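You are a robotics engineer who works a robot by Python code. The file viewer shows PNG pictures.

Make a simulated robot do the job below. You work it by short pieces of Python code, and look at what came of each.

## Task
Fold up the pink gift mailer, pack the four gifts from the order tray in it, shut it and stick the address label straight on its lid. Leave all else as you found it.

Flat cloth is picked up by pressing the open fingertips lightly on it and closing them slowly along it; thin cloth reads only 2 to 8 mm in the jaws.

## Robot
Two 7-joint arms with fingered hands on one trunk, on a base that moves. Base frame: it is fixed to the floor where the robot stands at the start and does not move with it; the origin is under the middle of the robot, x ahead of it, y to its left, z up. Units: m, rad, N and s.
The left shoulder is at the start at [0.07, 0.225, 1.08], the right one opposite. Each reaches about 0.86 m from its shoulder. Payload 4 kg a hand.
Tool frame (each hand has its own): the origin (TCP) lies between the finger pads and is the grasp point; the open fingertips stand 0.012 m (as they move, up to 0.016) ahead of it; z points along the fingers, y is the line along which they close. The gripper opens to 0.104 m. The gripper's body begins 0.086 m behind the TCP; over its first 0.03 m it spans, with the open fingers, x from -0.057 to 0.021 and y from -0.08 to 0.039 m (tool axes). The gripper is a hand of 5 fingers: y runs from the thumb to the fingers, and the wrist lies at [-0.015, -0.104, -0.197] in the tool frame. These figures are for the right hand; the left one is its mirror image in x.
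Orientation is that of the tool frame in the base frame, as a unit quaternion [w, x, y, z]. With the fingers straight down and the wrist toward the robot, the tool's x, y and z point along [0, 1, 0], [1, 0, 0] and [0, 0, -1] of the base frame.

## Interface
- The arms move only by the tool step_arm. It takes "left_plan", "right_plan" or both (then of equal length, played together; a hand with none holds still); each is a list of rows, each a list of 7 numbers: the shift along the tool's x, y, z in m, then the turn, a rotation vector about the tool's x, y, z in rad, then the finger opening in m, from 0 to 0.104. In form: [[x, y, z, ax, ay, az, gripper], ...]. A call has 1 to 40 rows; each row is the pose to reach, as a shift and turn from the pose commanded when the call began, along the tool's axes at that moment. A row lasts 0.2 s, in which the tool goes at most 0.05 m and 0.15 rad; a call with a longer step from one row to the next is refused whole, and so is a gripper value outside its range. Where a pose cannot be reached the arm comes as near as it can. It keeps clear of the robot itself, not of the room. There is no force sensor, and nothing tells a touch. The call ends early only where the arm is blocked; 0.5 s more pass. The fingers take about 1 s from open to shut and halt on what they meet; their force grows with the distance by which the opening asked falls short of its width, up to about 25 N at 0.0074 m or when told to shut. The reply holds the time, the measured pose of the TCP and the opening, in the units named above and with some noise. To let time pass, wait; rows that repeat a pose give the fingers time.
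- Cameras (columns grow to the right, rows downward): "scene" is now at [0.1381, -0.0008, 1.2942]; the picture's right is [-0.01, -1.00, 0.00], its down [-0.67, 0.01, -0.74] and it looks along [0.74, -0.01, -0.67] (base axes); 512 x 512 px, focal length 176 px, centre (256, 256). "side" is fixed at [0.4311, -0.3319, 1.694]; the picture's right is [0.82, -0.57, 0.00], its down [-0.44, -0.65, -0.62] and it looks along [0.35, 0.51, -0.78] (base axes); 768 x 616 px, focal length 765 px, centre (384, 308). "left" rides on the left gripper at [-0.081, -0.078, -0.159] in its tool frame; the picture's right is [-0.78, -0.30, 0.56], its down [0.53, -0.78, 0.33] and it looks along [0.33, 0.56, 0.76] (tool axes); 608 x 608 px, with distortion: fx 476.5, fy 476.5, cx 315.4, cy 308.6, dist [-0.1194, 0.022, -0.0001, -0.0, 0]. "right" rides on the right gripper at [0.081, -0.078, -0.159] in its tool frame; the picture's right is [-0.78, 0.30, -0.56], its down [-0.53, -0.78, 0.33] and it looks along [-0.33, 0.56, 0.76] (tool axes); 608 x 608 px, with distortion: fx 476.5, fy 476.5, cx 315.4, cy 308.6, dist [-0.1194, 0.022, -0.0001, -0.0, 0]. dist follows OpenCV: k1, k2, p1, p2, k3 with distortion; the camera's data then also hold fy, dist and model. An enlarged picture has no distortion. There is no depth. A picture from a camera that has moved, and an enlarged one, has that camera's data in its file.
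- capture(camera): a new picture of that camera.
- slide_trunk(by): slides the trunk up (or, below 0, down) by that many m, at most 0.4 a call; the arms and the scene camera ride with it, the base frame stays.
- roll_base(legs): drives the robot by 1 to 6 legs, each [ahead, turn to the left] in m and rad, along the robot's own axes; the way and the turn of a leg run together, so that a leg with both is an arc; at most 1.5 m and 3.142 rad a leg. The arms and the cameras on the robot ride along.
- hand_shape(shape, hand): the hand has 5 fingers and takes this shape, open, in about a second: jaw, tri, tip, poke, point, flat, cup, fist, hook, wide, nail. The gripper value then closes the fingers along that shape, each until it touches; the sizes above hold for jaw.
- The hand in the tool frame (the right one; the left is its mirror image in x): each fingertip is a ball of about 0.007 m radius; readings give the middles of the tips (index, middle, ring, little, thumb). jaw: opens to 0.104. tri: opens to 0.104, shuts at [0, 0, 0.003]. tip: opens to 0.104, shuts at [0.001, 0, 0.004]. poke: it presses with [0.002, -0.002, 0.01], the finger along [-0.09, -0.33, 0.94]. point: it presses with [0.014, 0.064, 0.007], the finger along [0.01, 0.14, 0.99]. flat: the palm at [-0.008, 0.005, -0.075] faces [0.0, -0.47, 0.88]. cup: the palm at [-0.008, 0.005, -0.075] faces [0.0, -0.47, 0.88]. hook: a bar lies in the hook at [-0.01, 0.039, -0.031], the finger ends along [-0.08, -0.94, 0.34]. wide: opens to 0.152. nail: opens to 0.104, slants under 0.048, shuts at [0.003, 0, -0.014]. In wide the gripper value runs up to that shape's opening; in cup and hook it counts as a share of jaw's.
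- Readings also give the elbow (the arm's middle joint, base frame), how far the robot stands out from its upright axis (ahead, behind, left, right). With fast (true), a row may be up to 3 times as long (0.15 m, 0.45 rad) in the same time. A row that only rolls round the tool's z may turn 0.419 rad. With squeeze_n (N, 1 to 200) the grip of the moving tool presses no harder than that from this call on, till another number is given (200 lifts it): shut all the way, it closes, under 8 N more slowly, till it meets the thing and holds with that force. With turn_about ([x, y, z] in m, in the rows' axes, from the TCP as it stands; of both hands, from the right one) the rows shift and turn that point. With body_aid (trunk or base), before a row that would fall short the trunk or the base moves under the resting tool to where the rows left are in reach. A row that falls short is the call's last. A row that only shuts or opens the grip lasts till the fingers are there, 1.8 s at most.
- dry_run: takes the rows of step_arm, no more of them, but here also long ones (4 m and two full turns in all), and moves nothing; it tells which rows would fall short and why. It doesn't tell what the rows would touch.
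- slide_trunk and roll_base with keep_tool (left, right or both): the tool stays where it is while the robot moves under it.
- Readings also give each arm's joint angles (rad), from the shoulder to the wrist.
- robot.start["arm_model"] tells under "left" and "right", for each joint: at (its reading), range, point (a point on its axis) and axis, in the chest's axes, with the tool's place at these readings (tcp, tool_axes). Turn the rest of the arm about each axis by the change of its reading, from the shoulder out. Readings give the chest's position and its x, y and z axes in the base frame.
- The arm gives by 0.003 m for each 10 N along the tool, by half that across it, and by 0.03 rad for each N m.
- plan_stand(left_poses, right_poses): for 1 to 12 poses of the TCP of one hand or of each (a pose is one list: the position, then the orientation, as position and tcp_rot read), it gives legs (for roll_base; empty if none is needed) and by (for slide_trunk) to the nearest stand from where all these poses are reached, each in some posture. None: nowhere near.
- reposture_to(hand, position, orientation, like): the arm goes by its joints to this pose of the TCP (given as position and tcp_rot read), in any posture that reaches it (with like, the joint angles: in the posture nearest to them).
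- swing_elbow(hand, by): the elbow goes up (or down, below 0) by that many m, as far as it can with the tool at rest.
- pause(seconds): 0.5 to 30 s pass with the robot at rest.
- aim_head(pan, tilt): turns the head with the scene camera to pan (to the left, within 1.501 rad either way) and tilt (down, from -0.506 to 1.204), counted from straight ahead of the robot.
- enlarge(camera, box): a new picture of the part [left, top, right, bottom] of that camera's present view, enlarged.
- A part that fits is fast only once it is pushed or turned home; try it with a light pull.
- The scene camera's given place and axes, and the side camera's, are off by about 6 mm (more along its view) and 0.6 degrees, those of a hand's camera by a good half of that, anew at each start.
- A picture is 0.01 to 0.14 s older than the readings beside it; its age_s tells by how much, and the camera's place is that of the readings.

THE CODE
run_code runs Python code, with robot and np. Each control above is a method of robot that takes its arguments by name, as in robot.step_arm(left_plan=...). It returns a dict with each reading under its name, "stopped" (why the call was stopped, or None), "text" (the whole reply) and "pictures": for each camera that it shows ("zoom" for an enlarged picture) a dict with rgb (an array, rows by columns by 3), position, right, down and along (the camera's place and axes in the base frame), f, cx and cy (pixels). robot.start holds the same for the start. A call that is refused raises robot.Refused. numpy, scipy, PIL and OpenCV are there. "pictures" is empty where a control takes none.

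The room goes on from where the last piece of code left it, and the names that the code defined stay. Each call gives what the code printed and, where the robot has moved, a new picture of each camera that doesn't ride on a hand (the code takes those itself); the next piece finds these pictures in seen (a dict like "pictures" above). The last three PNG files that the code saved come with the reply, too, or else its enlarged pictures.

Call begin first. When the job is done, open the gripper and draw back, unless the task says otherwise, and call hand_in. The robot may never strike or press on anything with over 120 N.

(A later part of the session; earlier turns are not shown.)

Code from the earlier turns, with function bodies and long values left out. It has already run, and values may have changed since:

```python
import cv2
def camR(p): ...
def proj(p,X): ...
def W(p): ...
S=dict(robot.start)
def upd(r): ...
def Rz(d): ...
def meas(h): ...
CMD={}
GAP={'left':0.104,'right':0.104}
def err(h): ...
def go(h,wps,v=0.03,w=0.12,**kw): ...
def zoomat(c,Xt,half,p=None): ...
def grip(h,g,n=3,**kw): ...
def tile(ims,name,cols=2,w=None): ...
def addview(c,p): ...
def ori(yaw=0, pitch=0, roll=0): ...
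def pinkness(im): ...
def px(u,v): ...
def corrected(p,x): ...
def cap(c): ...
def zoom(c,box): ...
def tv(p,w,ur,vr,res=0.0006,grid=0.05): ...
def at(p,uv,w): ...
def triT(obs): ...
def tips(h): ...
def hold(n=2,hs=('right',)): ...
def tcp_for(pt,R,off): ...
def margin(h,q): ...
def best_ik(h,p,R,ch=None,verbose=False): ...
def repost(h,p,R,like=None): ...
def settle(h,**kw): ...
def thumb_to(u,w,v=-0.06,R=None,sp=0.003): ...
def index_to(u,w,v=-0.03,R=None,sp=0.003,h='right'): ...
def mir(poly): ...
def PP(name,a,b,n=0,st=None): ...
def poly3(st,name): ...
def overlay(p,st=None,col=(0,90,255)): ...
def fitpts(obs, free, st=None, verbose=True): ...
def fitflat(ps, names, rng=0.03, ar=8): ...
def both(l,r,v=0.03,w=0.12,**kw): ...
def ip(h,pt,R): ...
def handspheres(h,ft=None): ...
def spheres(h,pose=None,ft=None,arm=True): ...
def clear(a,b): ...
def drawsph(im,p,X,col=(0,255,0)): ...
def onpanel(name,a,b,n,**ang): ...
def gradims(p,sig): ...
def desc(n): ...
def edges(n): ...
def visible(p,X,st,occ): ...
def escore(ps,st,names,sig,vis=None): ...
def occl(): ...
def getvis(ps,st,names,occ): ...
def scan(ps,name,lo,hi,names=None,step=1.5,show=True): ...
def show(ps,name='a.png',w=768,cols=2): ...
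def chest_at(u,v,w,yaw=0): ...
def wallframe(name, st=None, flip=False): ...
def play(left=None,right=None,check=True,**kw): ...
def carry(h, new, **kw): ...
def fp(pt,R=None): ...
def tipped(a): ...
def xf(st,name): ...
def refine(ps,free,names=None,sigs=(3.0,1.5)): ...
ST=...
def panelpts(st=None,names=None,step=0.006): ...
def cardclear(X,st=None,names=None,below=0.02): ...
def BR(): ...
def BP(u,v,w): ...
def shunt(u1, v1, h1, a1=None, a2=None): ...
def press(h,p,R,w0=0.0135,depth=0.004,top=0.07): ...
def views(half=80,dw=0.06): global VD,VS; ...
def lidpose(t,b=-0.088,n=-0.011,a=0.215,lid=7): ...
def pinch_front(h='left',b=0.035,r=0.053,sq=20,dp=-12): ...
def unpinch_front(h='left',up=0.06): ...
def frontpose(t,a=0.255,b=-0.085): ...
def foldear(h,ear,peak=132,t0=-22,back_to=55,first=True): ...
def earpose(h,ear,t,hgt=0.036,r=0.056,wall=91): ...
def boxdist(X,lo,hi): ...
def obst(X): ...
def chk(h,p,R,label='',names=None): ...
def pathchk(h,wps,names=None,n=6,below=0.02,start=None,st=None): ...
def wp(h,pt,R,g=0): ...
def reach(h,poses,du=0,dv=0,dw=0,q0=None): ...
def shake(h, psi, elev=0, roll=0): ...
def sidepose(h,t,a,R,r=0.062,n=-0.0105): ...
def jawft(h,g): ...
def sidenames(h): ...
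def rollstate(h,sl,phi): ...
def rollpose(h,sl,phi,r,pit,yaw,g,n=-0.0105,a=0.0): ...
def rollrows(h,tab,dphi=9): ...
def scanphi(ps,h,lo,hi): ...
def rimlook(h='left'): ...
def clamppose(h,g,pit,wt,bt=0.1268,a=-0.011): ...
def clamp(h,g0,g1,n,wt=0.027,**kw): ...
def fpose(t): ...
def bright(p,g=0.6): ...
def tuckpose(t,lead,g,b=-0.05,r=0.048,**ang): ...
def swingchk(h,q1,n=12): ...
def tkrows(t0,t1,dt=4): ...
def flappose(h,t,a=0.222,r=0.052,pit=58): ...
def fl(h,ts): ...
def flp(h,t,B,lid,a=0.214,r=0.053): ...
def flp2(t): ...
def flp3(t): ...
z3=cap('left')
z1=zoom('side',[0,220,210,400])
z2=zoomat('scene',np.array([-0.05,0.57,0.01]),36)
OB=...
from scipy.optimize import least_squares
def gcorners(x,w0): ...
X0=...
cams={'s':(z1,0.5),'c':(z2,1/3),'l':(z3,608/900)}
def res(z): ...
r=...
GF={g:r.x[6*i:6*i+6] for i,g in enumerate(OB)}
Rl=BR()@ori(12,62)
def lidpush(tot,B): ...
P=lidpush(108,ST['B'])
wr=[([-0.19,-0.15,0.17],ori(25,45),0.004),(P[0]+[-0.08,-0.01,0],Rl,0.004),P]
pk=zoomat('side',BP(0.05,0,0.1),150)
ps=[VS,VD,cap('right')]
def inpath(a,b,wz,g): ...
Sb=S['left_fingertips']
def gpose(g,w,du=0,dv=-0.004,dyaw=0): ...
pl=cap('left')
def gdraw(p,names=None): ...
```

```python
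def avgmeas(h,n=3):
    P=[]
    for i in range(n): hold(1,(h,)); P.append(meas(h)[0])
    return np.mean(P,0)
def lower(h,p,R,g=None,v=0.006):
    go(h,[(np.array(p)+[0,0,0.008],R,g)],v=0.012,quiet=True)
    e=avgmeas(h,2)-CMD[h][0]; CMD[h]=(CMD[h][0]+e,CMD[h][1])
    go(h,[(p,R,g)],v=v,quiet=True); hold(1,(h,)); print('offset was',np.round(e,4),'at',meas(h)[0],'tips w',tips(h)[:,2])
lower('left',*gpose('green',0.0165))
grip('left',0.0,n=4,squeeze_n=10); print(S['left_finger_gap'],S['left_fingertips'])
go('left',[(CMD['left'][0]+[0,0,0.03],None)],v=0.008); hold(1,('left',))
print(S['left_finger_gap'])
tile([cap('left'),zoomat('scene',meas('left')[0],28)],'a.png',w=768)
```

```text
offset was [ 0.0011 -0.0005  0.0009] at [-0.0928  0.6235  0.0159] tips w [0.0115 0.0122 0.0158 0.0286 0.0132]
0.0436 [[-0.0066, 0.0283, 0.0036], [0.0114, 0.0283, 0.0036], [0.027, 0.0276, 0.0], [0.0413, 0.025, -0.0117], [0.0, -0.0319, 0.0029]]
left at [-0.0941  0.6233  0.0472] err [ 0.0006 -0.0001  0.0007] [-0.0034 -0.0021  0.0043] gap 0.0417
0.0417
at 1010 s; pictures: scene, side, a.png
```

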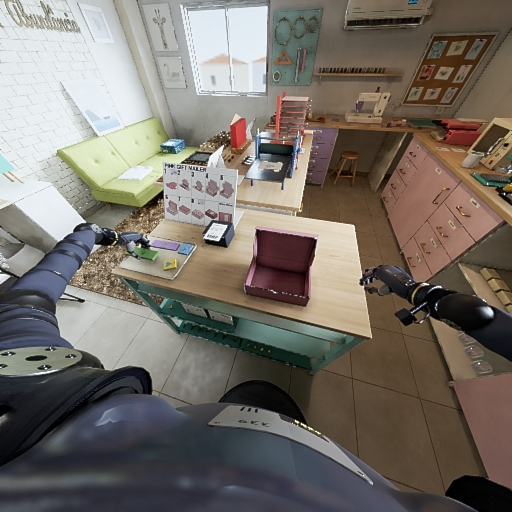

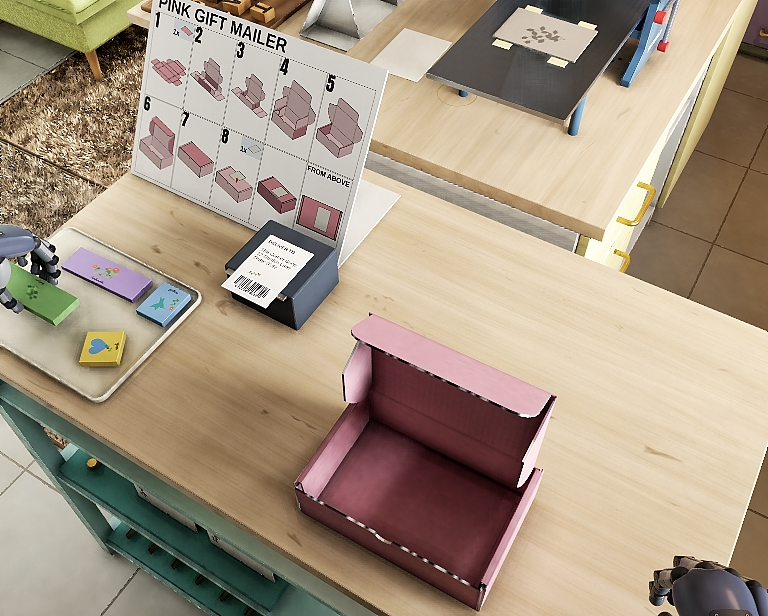

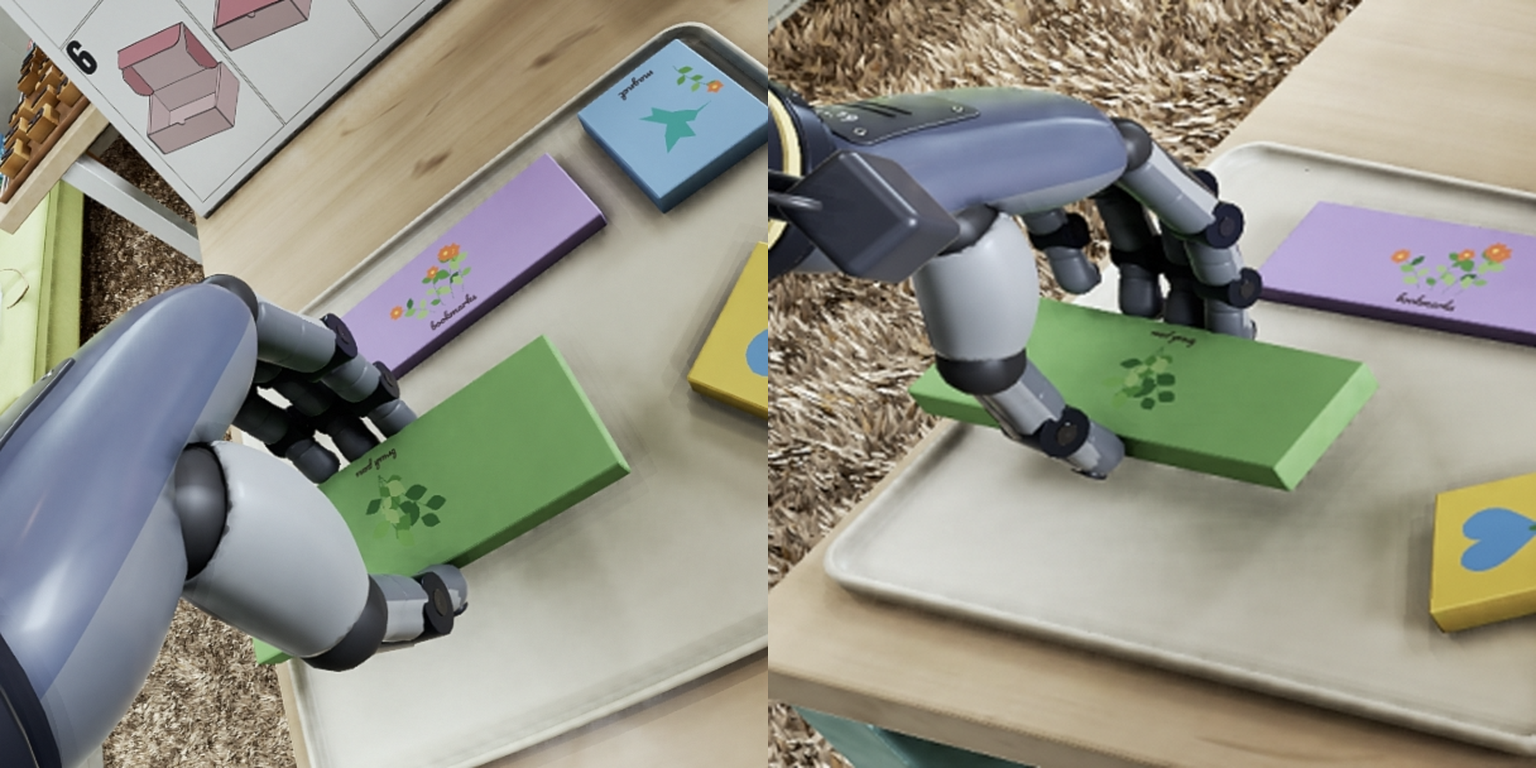

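```python
def carry_in(a,b,wz,R=None):
    R=BR()@ori(0,0) if R is None else R
    p=CMD['left'][0]
    go('left',[([p[0],p[1],0.07],None),([min(p[0],-0.09),p[1]-0.05,0.12],None),([-0.14,0.30,0.128],R),(BP(-0.075,b+0.04,0.122),R)],v=0.022,w=0.08,quiet=True)
    go('left',[(BP(-0.03,b,0.114),R),(BP(a,b,0.088),R)],v=0.014,quiet=True); hold(1,('left',)); print('gap',S['left_finger_gap'],err('left')[0])
def leave(a,b,g=0.062):
    grip('left',g,n=4); R=CMD['left'][1]
    go('left',[(BP(a,b,0.05),R),(BP(a,b,0.088),R),(BP(-0.03,b,0.114),R),(BP(-0.075,b+0.04,0.125),R),([-0.14,0.30,0.13],R)],v=0.022,quiet=True)
carry_in(0.002,-0.004,0)
pk=cap('left')
lower('left',BP(0.002,-0.004,0.0138),CMD['left'][1])
pk2=cap('left')
leave(0.002,-0.004)
views(60,0.06); refine([VS,VD],['u','v','yaw','F','B','lid'])
tile([pk,pk2,overlay(VS),VD],'a.png',w=768)
```

```text
gap 0.04 [-0.0019  0.0002  0.0012]
offset was [-0.0015  0.0001  0.0008] at [-0.0774  0.0021  0.0163] tips w [0.0124 0.0126 0.0165 0.0285 0.0129]
{'u': -0.0809, 'v': 0.0072, 'yaw': 0.9, 'F': 86.7, 'B': 90.0, 'lid': -0.6}
at 1029 s; pictures: scene, side, a.png
```

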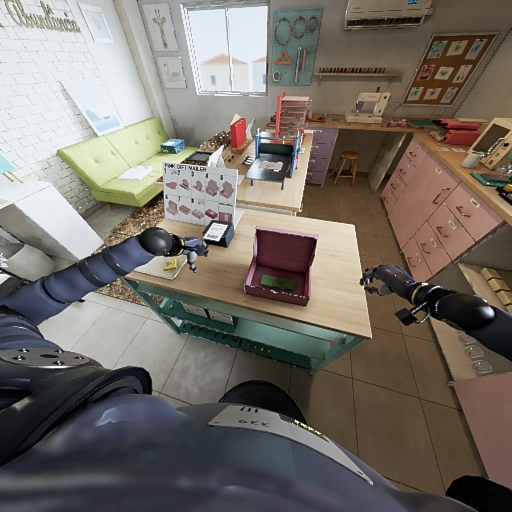

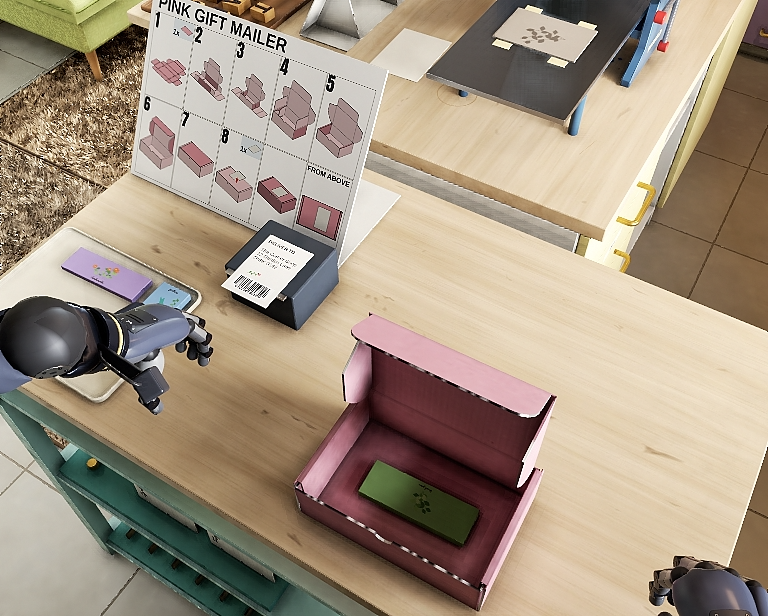

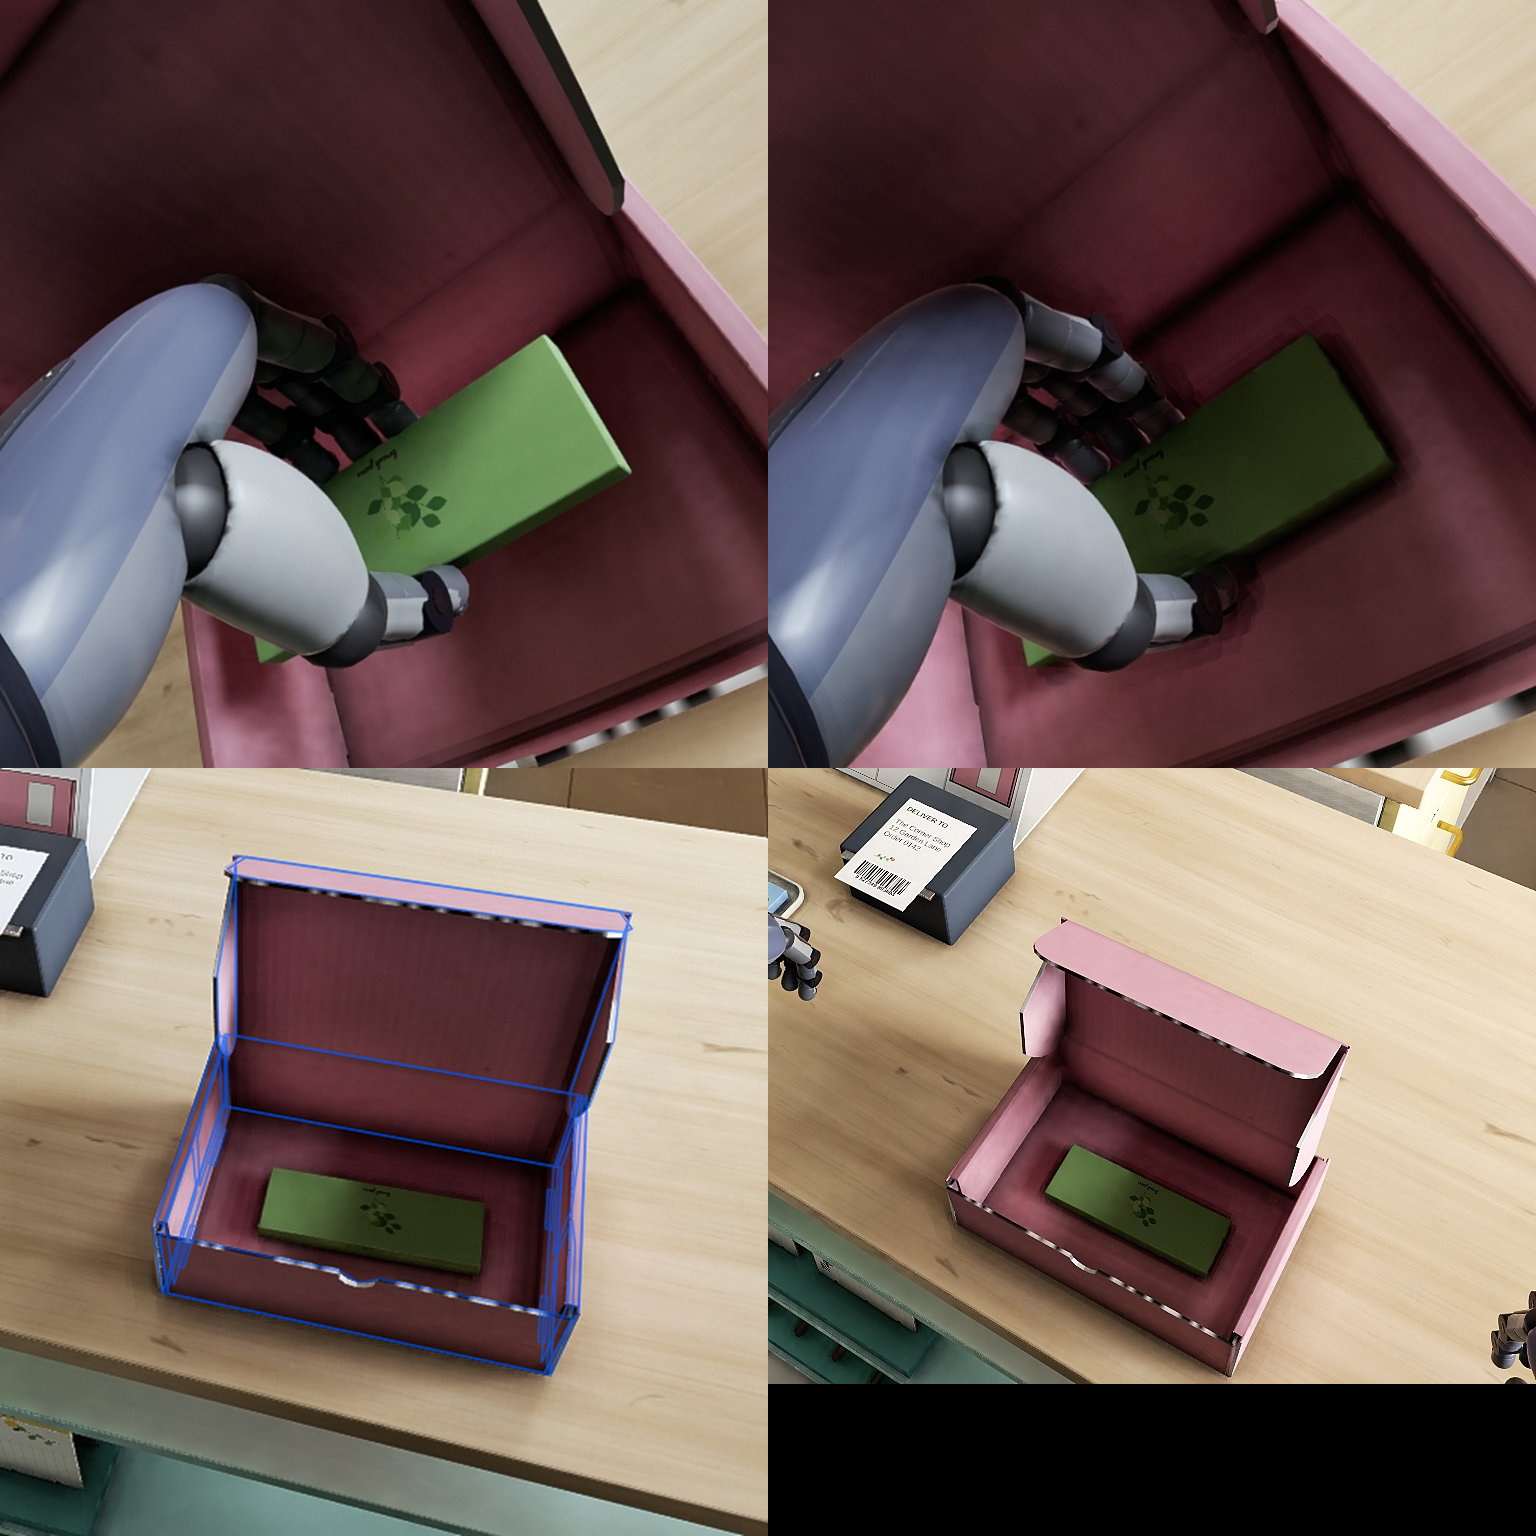

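```python
del_green=GF['green'].copy()
go('left',[([-0.09,0.45,0.13],ori(0,0),0.056),(*gpose('purple',0.1,du=-0.003),0.056),(*gpose('purple',0.035,du=-0.003),0.056)],v=0.025,quiet=True); settle('left')
pl=cap('left')
tile([gdraw(pl,['blue','purple']),gdraw(zoomat('left',np.array([0.02,0.5,0.012]),110),['blue','purple']),zoomat('side',np.array([0.015,0.58,0.015]),45),zoomat('side',np.array([0.015,0.47,0.015]),35)],'a.png',w=768)
print(tips('left'))
```

```text
left at [-0.0011  0.5856  0.0348] err [ 0.0012  0.0004 -0.0002] [ 0.005   0.0033 -0.0036] gap 0.0559
[[ 0.0339  0.5805  0.0306]
 [ 0.0336  0.5975  0.0308]
 [ 0.0346  0.6141  0.0354]
 [ 0.036   0.6294  0.0466]
 [-0.0371  0.5851  0.0313]]
at 1034 s; pictures: scene, side, a.png
```

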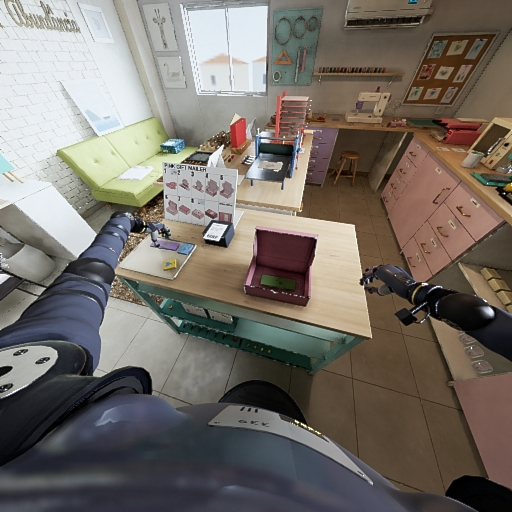

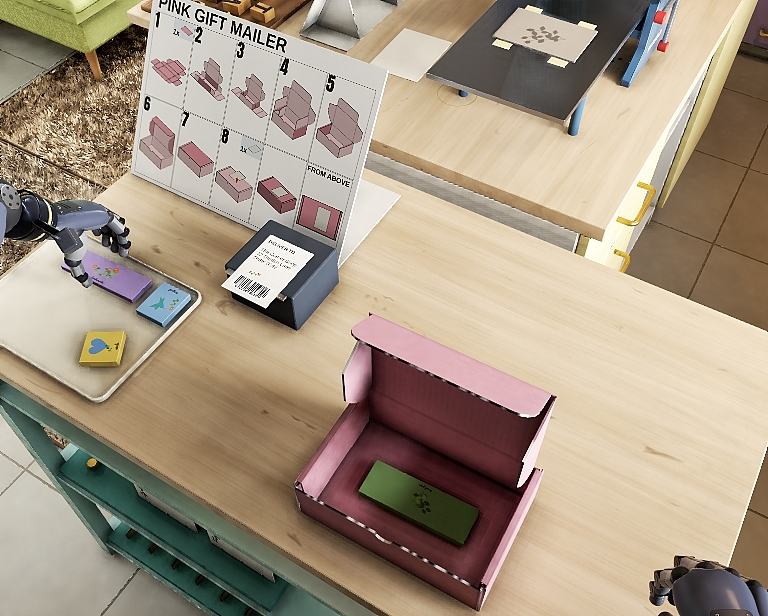

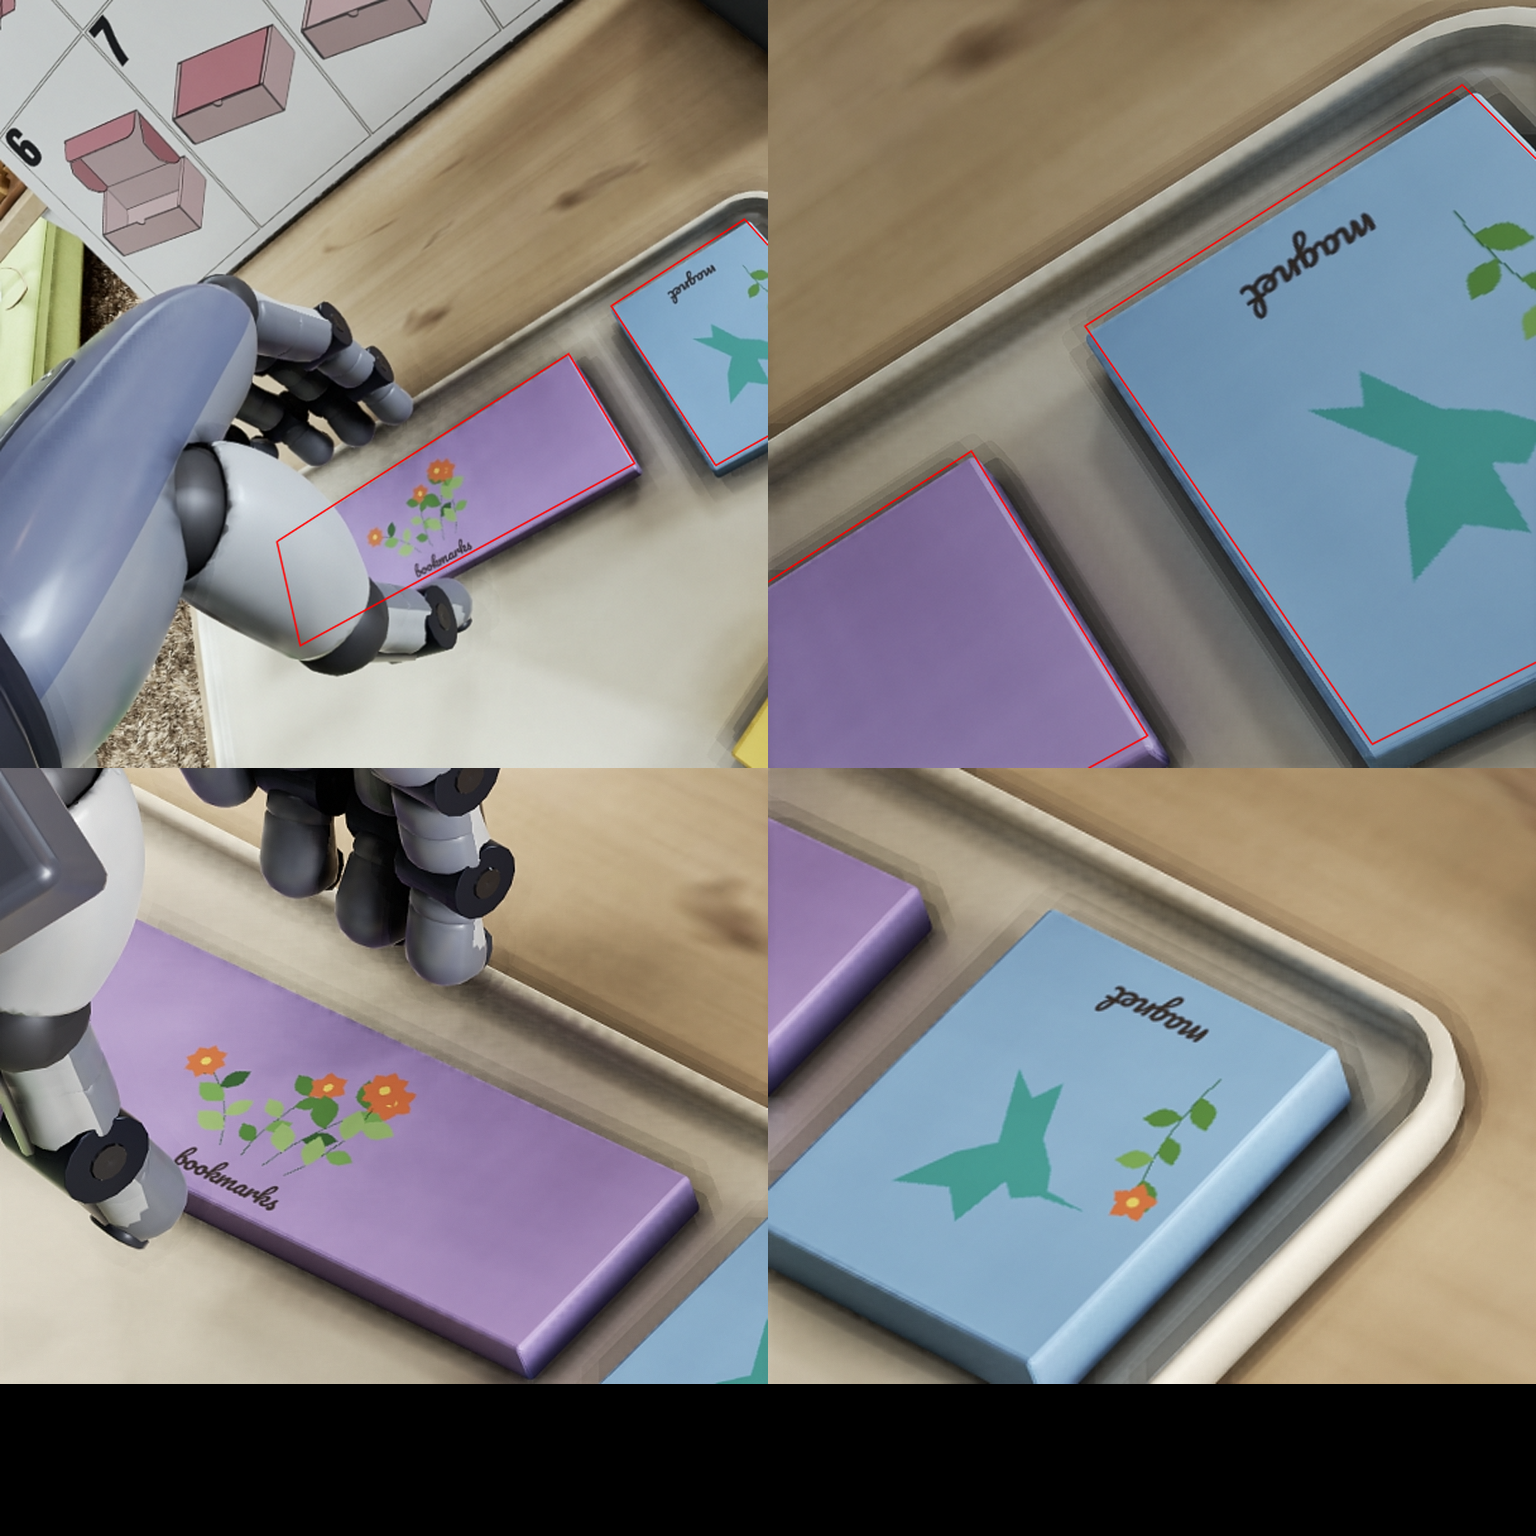

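```python
lower('left',*gpose('purple',0.0138,du=-0.0045),v=0.004)
grip('left',0.0,n=4,squeeze_n=10); print(S['left_finger_gap'],S['left_fingertips'],meas('left')[0])
go('left',[(CMD['left'][0]+[-0.004,0,0.025],None)],v=0.006); hold(1,('left',))
print(S['left_finger_gap'])
tile([cap('left'),zoomat('side',meas('left')[0],60)],'a.png',w=768)
```

```text
offset was [ 0.0021 -0.0002 -0.0022] at [-0.002   0.5863  0.0146] tips w [0.0105 0.0107 0.0152 0.0263 0.0122]
0.039 [[-0.0054, 0.0266, 0.0038], [0.0112, 0.0264, 0.0034], [0.0275, 0.0249, 0.0003], [0.0424, 0.0231, -0.0126], [-0.0014, -0.03, 0.0027]] [-0.0042  0.5871  0.0162]
left at [-0.0078  0.5873  0.0393] err [-0.      0.0022  0.0005] [ 0.005   0.0033 -0.002 ] gap 0.0384
0.0384
at 1040 s; pictures: scene, side, a.png
```

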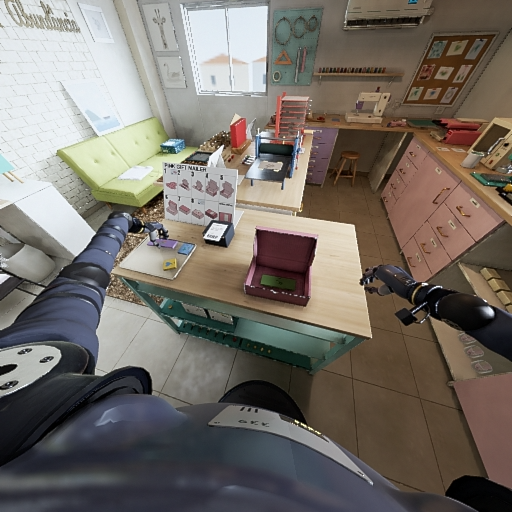

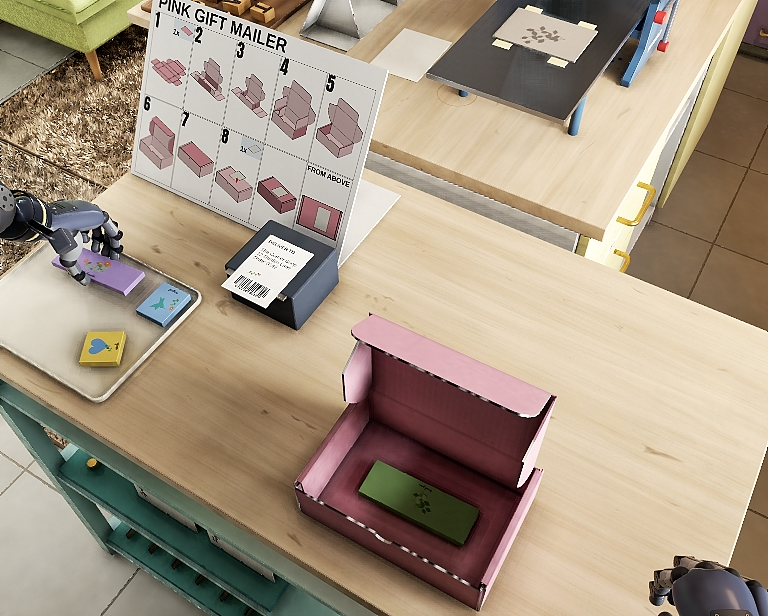

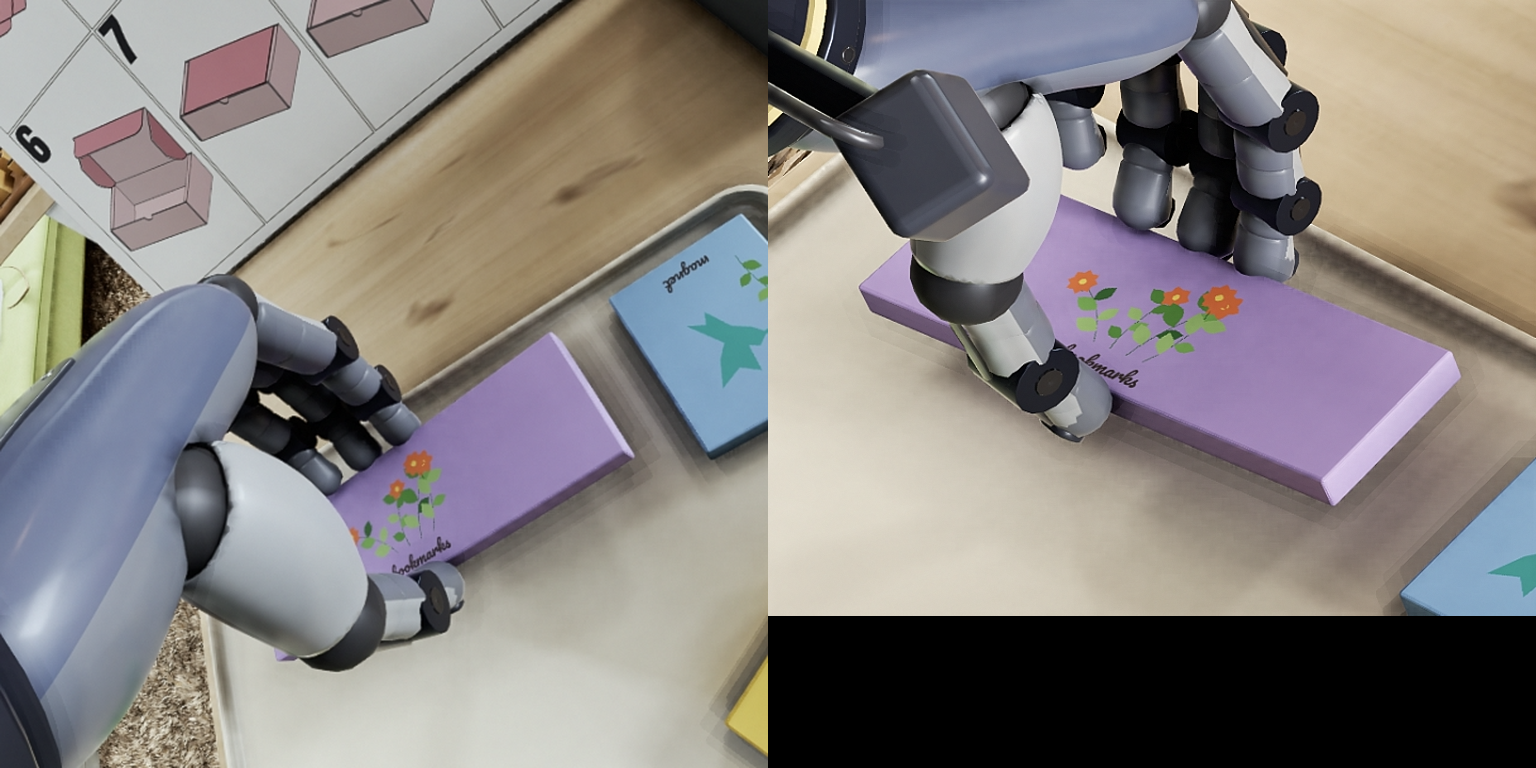

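```python
za=zoom('left',[380,240,540,400]); hold(20,('left',)); zb=zoom('left',[380,240,540,400]); print(S['left_finger_gap'])
ga=cv2.cvtColor(za['rgb'],cv2.COLOR_RGB2GRAY).astype(np.float32); gb=cv2.cvtColor(zb['rgb'],cv2.COLOR_RGB2GRAY).astype(np.float32)
print(cv2.phaseCorrelate(ga,gb))
tile([za,zb],'a.png',w=600)
```

```text
0.0384
((0.8704367280762995, 0.8898094718410903), 0.80694457421875)
at 1044 s; pictures: scene, side, a.png
```

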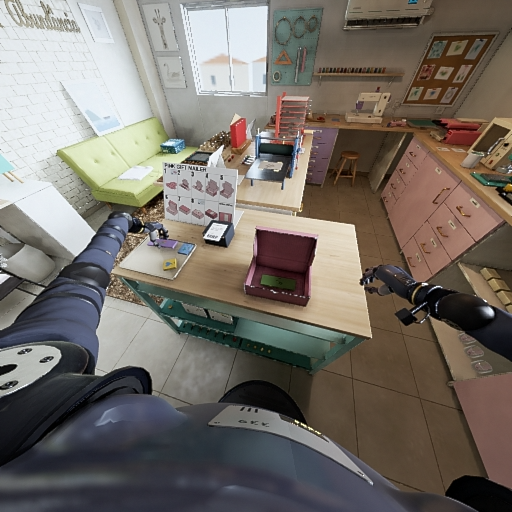

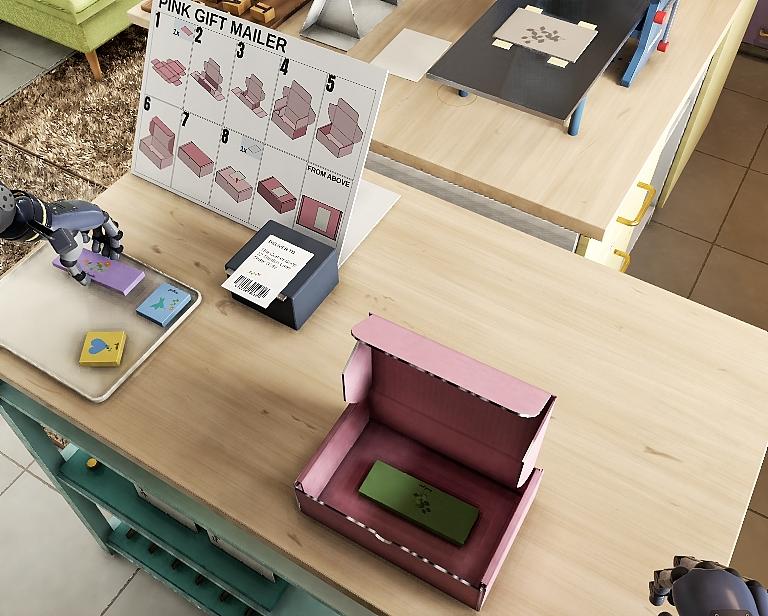

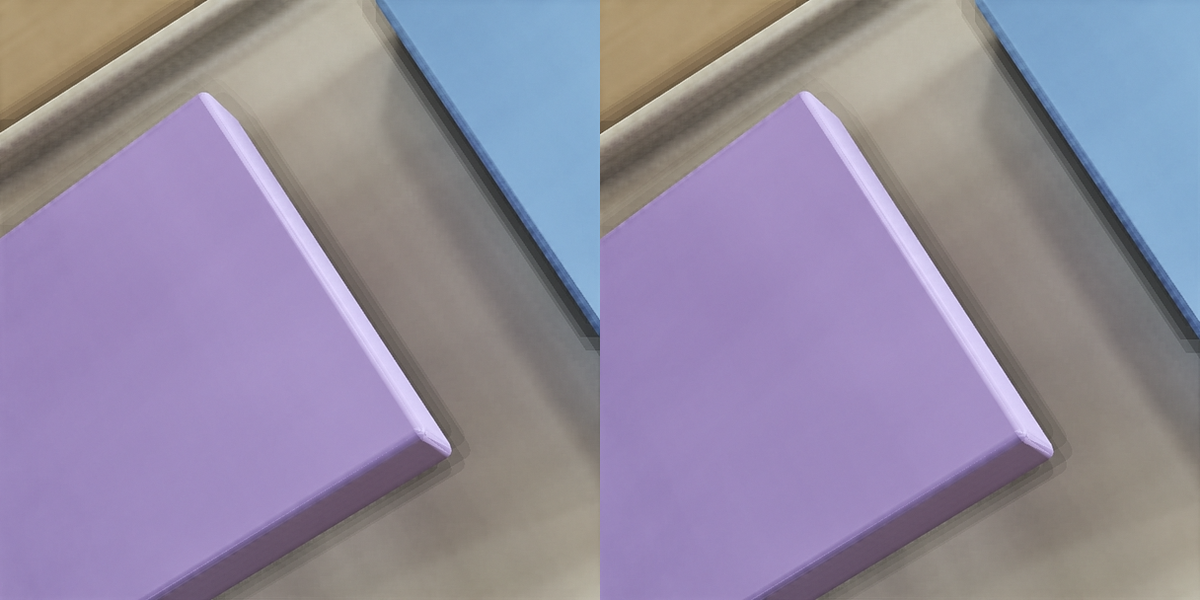

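```python
carry_in(0.003,-0.003,0)
pk=cap('left')
lower('left',BP(0.003,-0.003,0.0272),CMD['left'][1],v=0.004)
pk2=cap('left')
leave(0.003,-0.003,g=0.058)
views(60,0.06); refine([VS,VD],['u','v','yaw','F','B','lid'])
go('left',[([-0.11,0.44,0.11],ori(15,0),0.07),(*gpose('yellow',0.08),0.07),(*gpose('yellow',0.04),0.07)],v=0.025,quiet=True); settle('left')
tile([pk2,VD,gdraw(cap('left'),['yellow','blue']),zoomat('side',meas('left')[0],70)],'a.png',w=768)
print(obst(spheres('left',gpose('yellow',0.015))))
```

```text
gap 0.0381 [ 0.002   0.0006 -0.0008]
offset was [ 0.0025 -0.0004  0.0001] at [-0.0765  0.0055  0.0326] tips w [0.0293 0.029  0.0332 0.0446 0.0291]
{'u': -0.0809, 'v': 0.0072, 'yaw': 1.0, 'F': 86.8, 'B': 90.0, 'lid': -0.5}
left at [-0.1013  0.4912  0.0407] err [0.0016 0.0002 0.0007] [ 0.01   -0.0008  0.0064] gap 0.0677
{'disp': 0.133, 'tray': -0.008, 'board': 0.234, 'table': 0.004}
at 1067 s; pictures: scene, side, a.png
```

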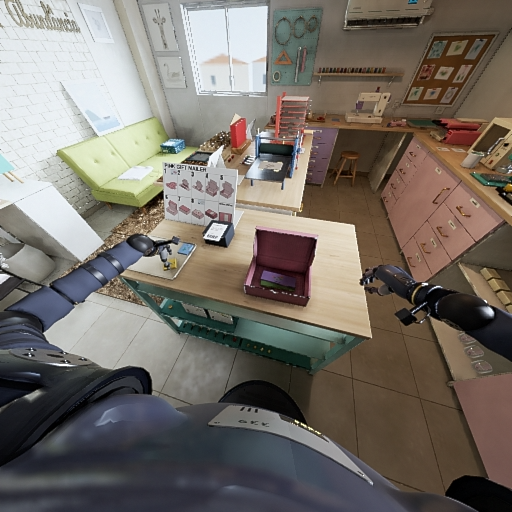

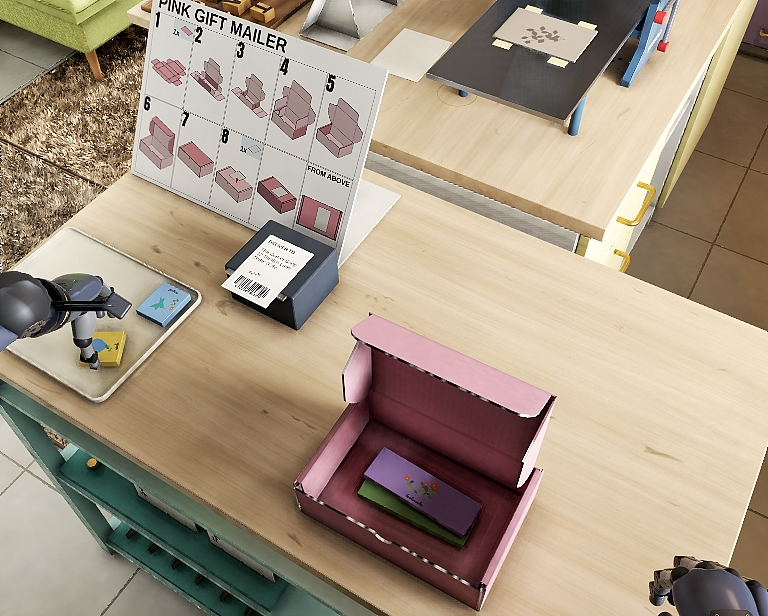

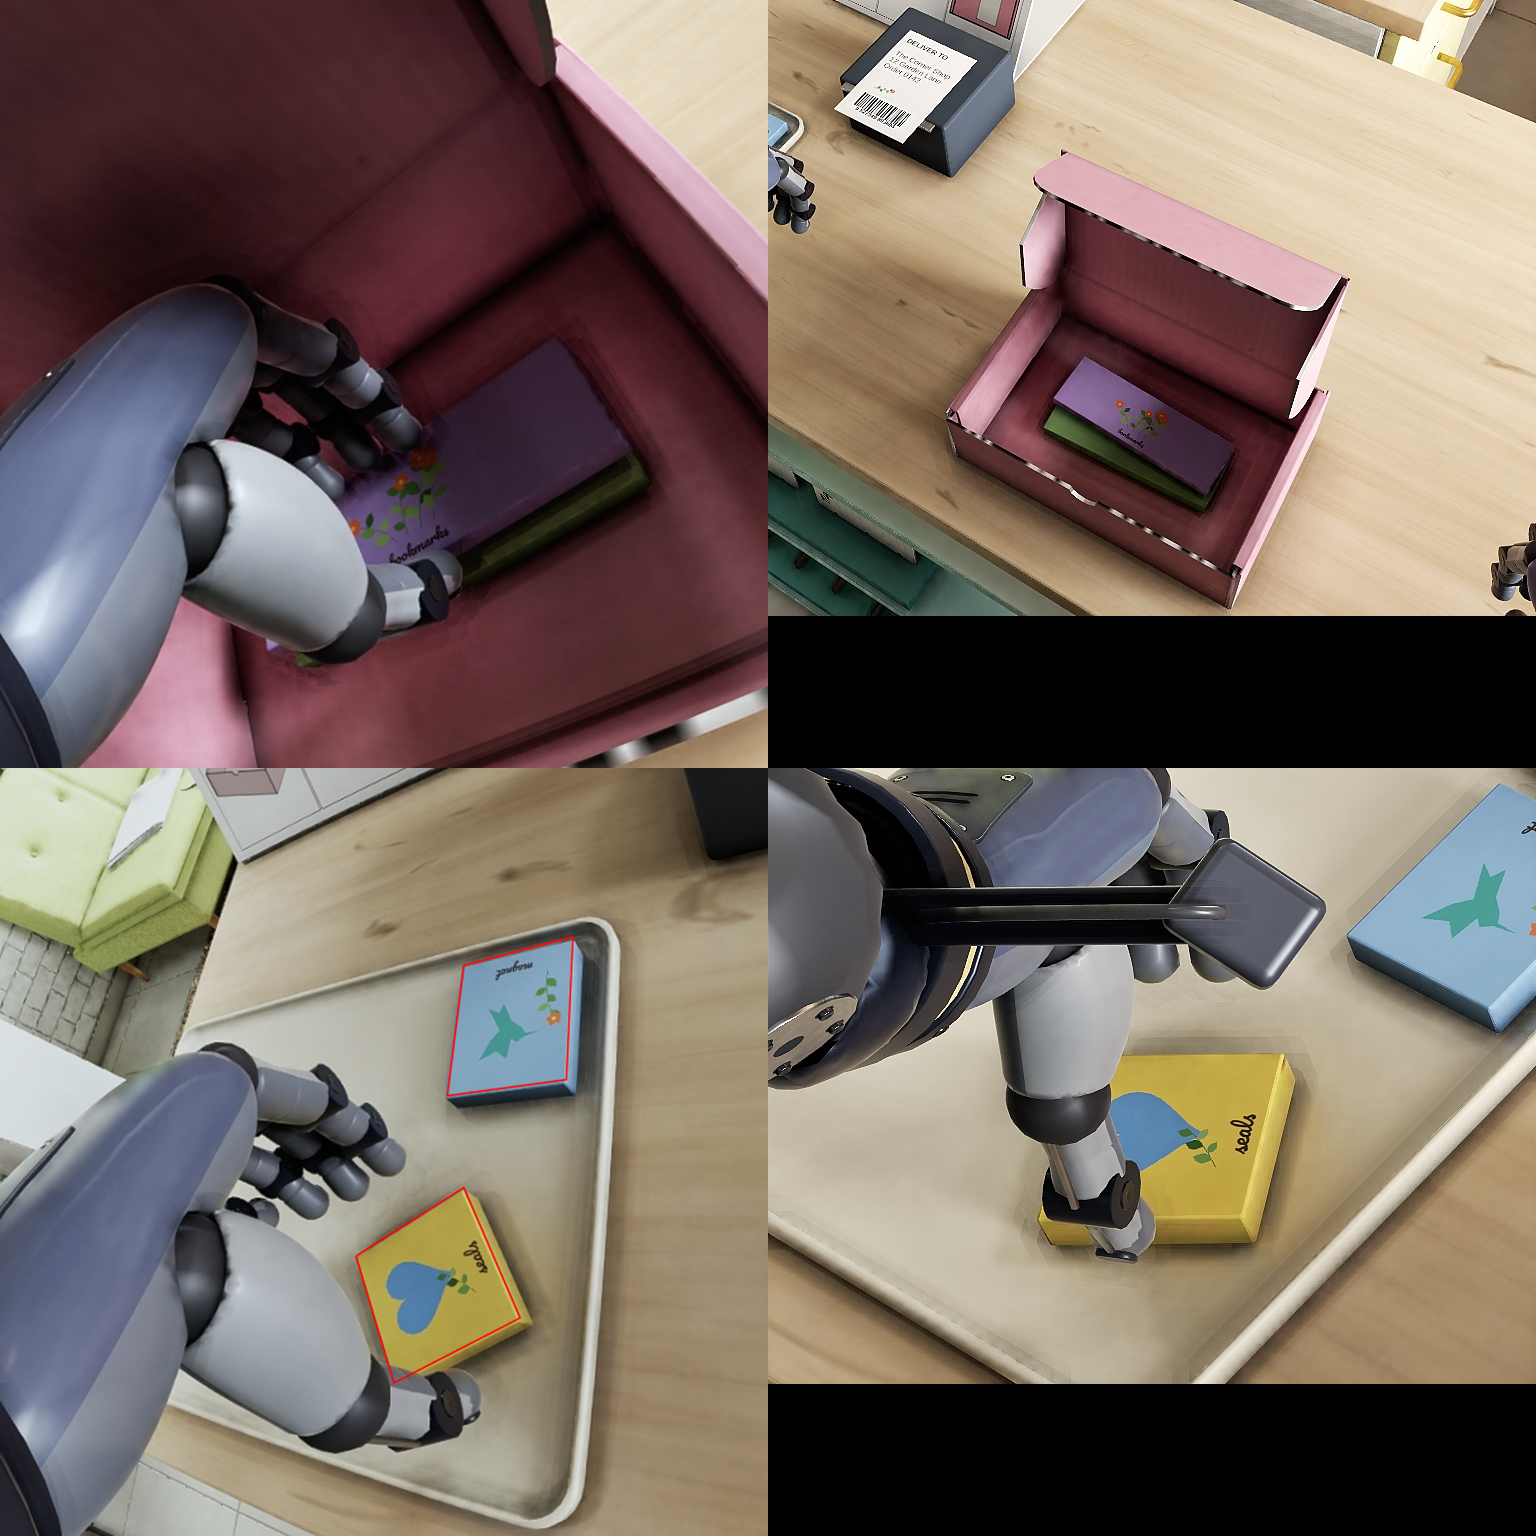

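```python
def touchdown(h,p,R,w1,step=0.002,thr=0.0018):
    p=np.array(p,float); go(h,[(p,R)],v=0.012,quiet=True)
    e=avgmeas(h,3)-CMD[h][0]; CMD[h]=(CMD[h][0]+e,CMD[h][1]); log=[]
    while True:
        play(**{h:[(p,R,GAP[h])]*2},quiet=True); d=(meas(h)[0][2]+avgmeas(h,1)[2])/2-p[2]; log.append((round(p[2],4),round(d,4)))
        if d>thr or p[2]<=w1+1e-6: break
        p=p-[0,0,min(step,p[2]-w1)]
    print('touchdown',log); return p
lower('left',*gpose('yellow',0.0148,du=-0.001),v=0.004)
grip('left',0.0,n=4,squeeze_n=10); print(S['left_finger_gap'],S['left_fingertips'],meas('left')[0])
go('left',[(CMD['left'][0]+[0,0,0.025],None)],v=0.006); hold(3,('left',))
print(S['left_finger_gap'])
tile([cap('left'),zoomat('side',meas('left')[0],60)],'a.png',w=768)
```

```text
offset was [-0.0007 -0.0014 -0.0006] at [-0.1052  0.4931  0.0155] tips w [0.0116 0.0122 0.0158 0.0285 0.0128]
0.0482 [[-0.0056, 0.0285, 0.0042], [0.0113, 0.0293, 0.0037], [0.0271, 0.0299, -0.0002], [0.043, 0.0432, -0.0119], [-0.0005, -0.0337, 0.0033]] [-0.1054  0.493   0.0158]
left at [-0.1053  0.4919  0.0409] err [-0.0015  0.0013  0.0011] [ 0.0071 -0.001   0.0045] gap 0.0462
0.0462
at 1073 s; pictures: scene, side, a.png
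```

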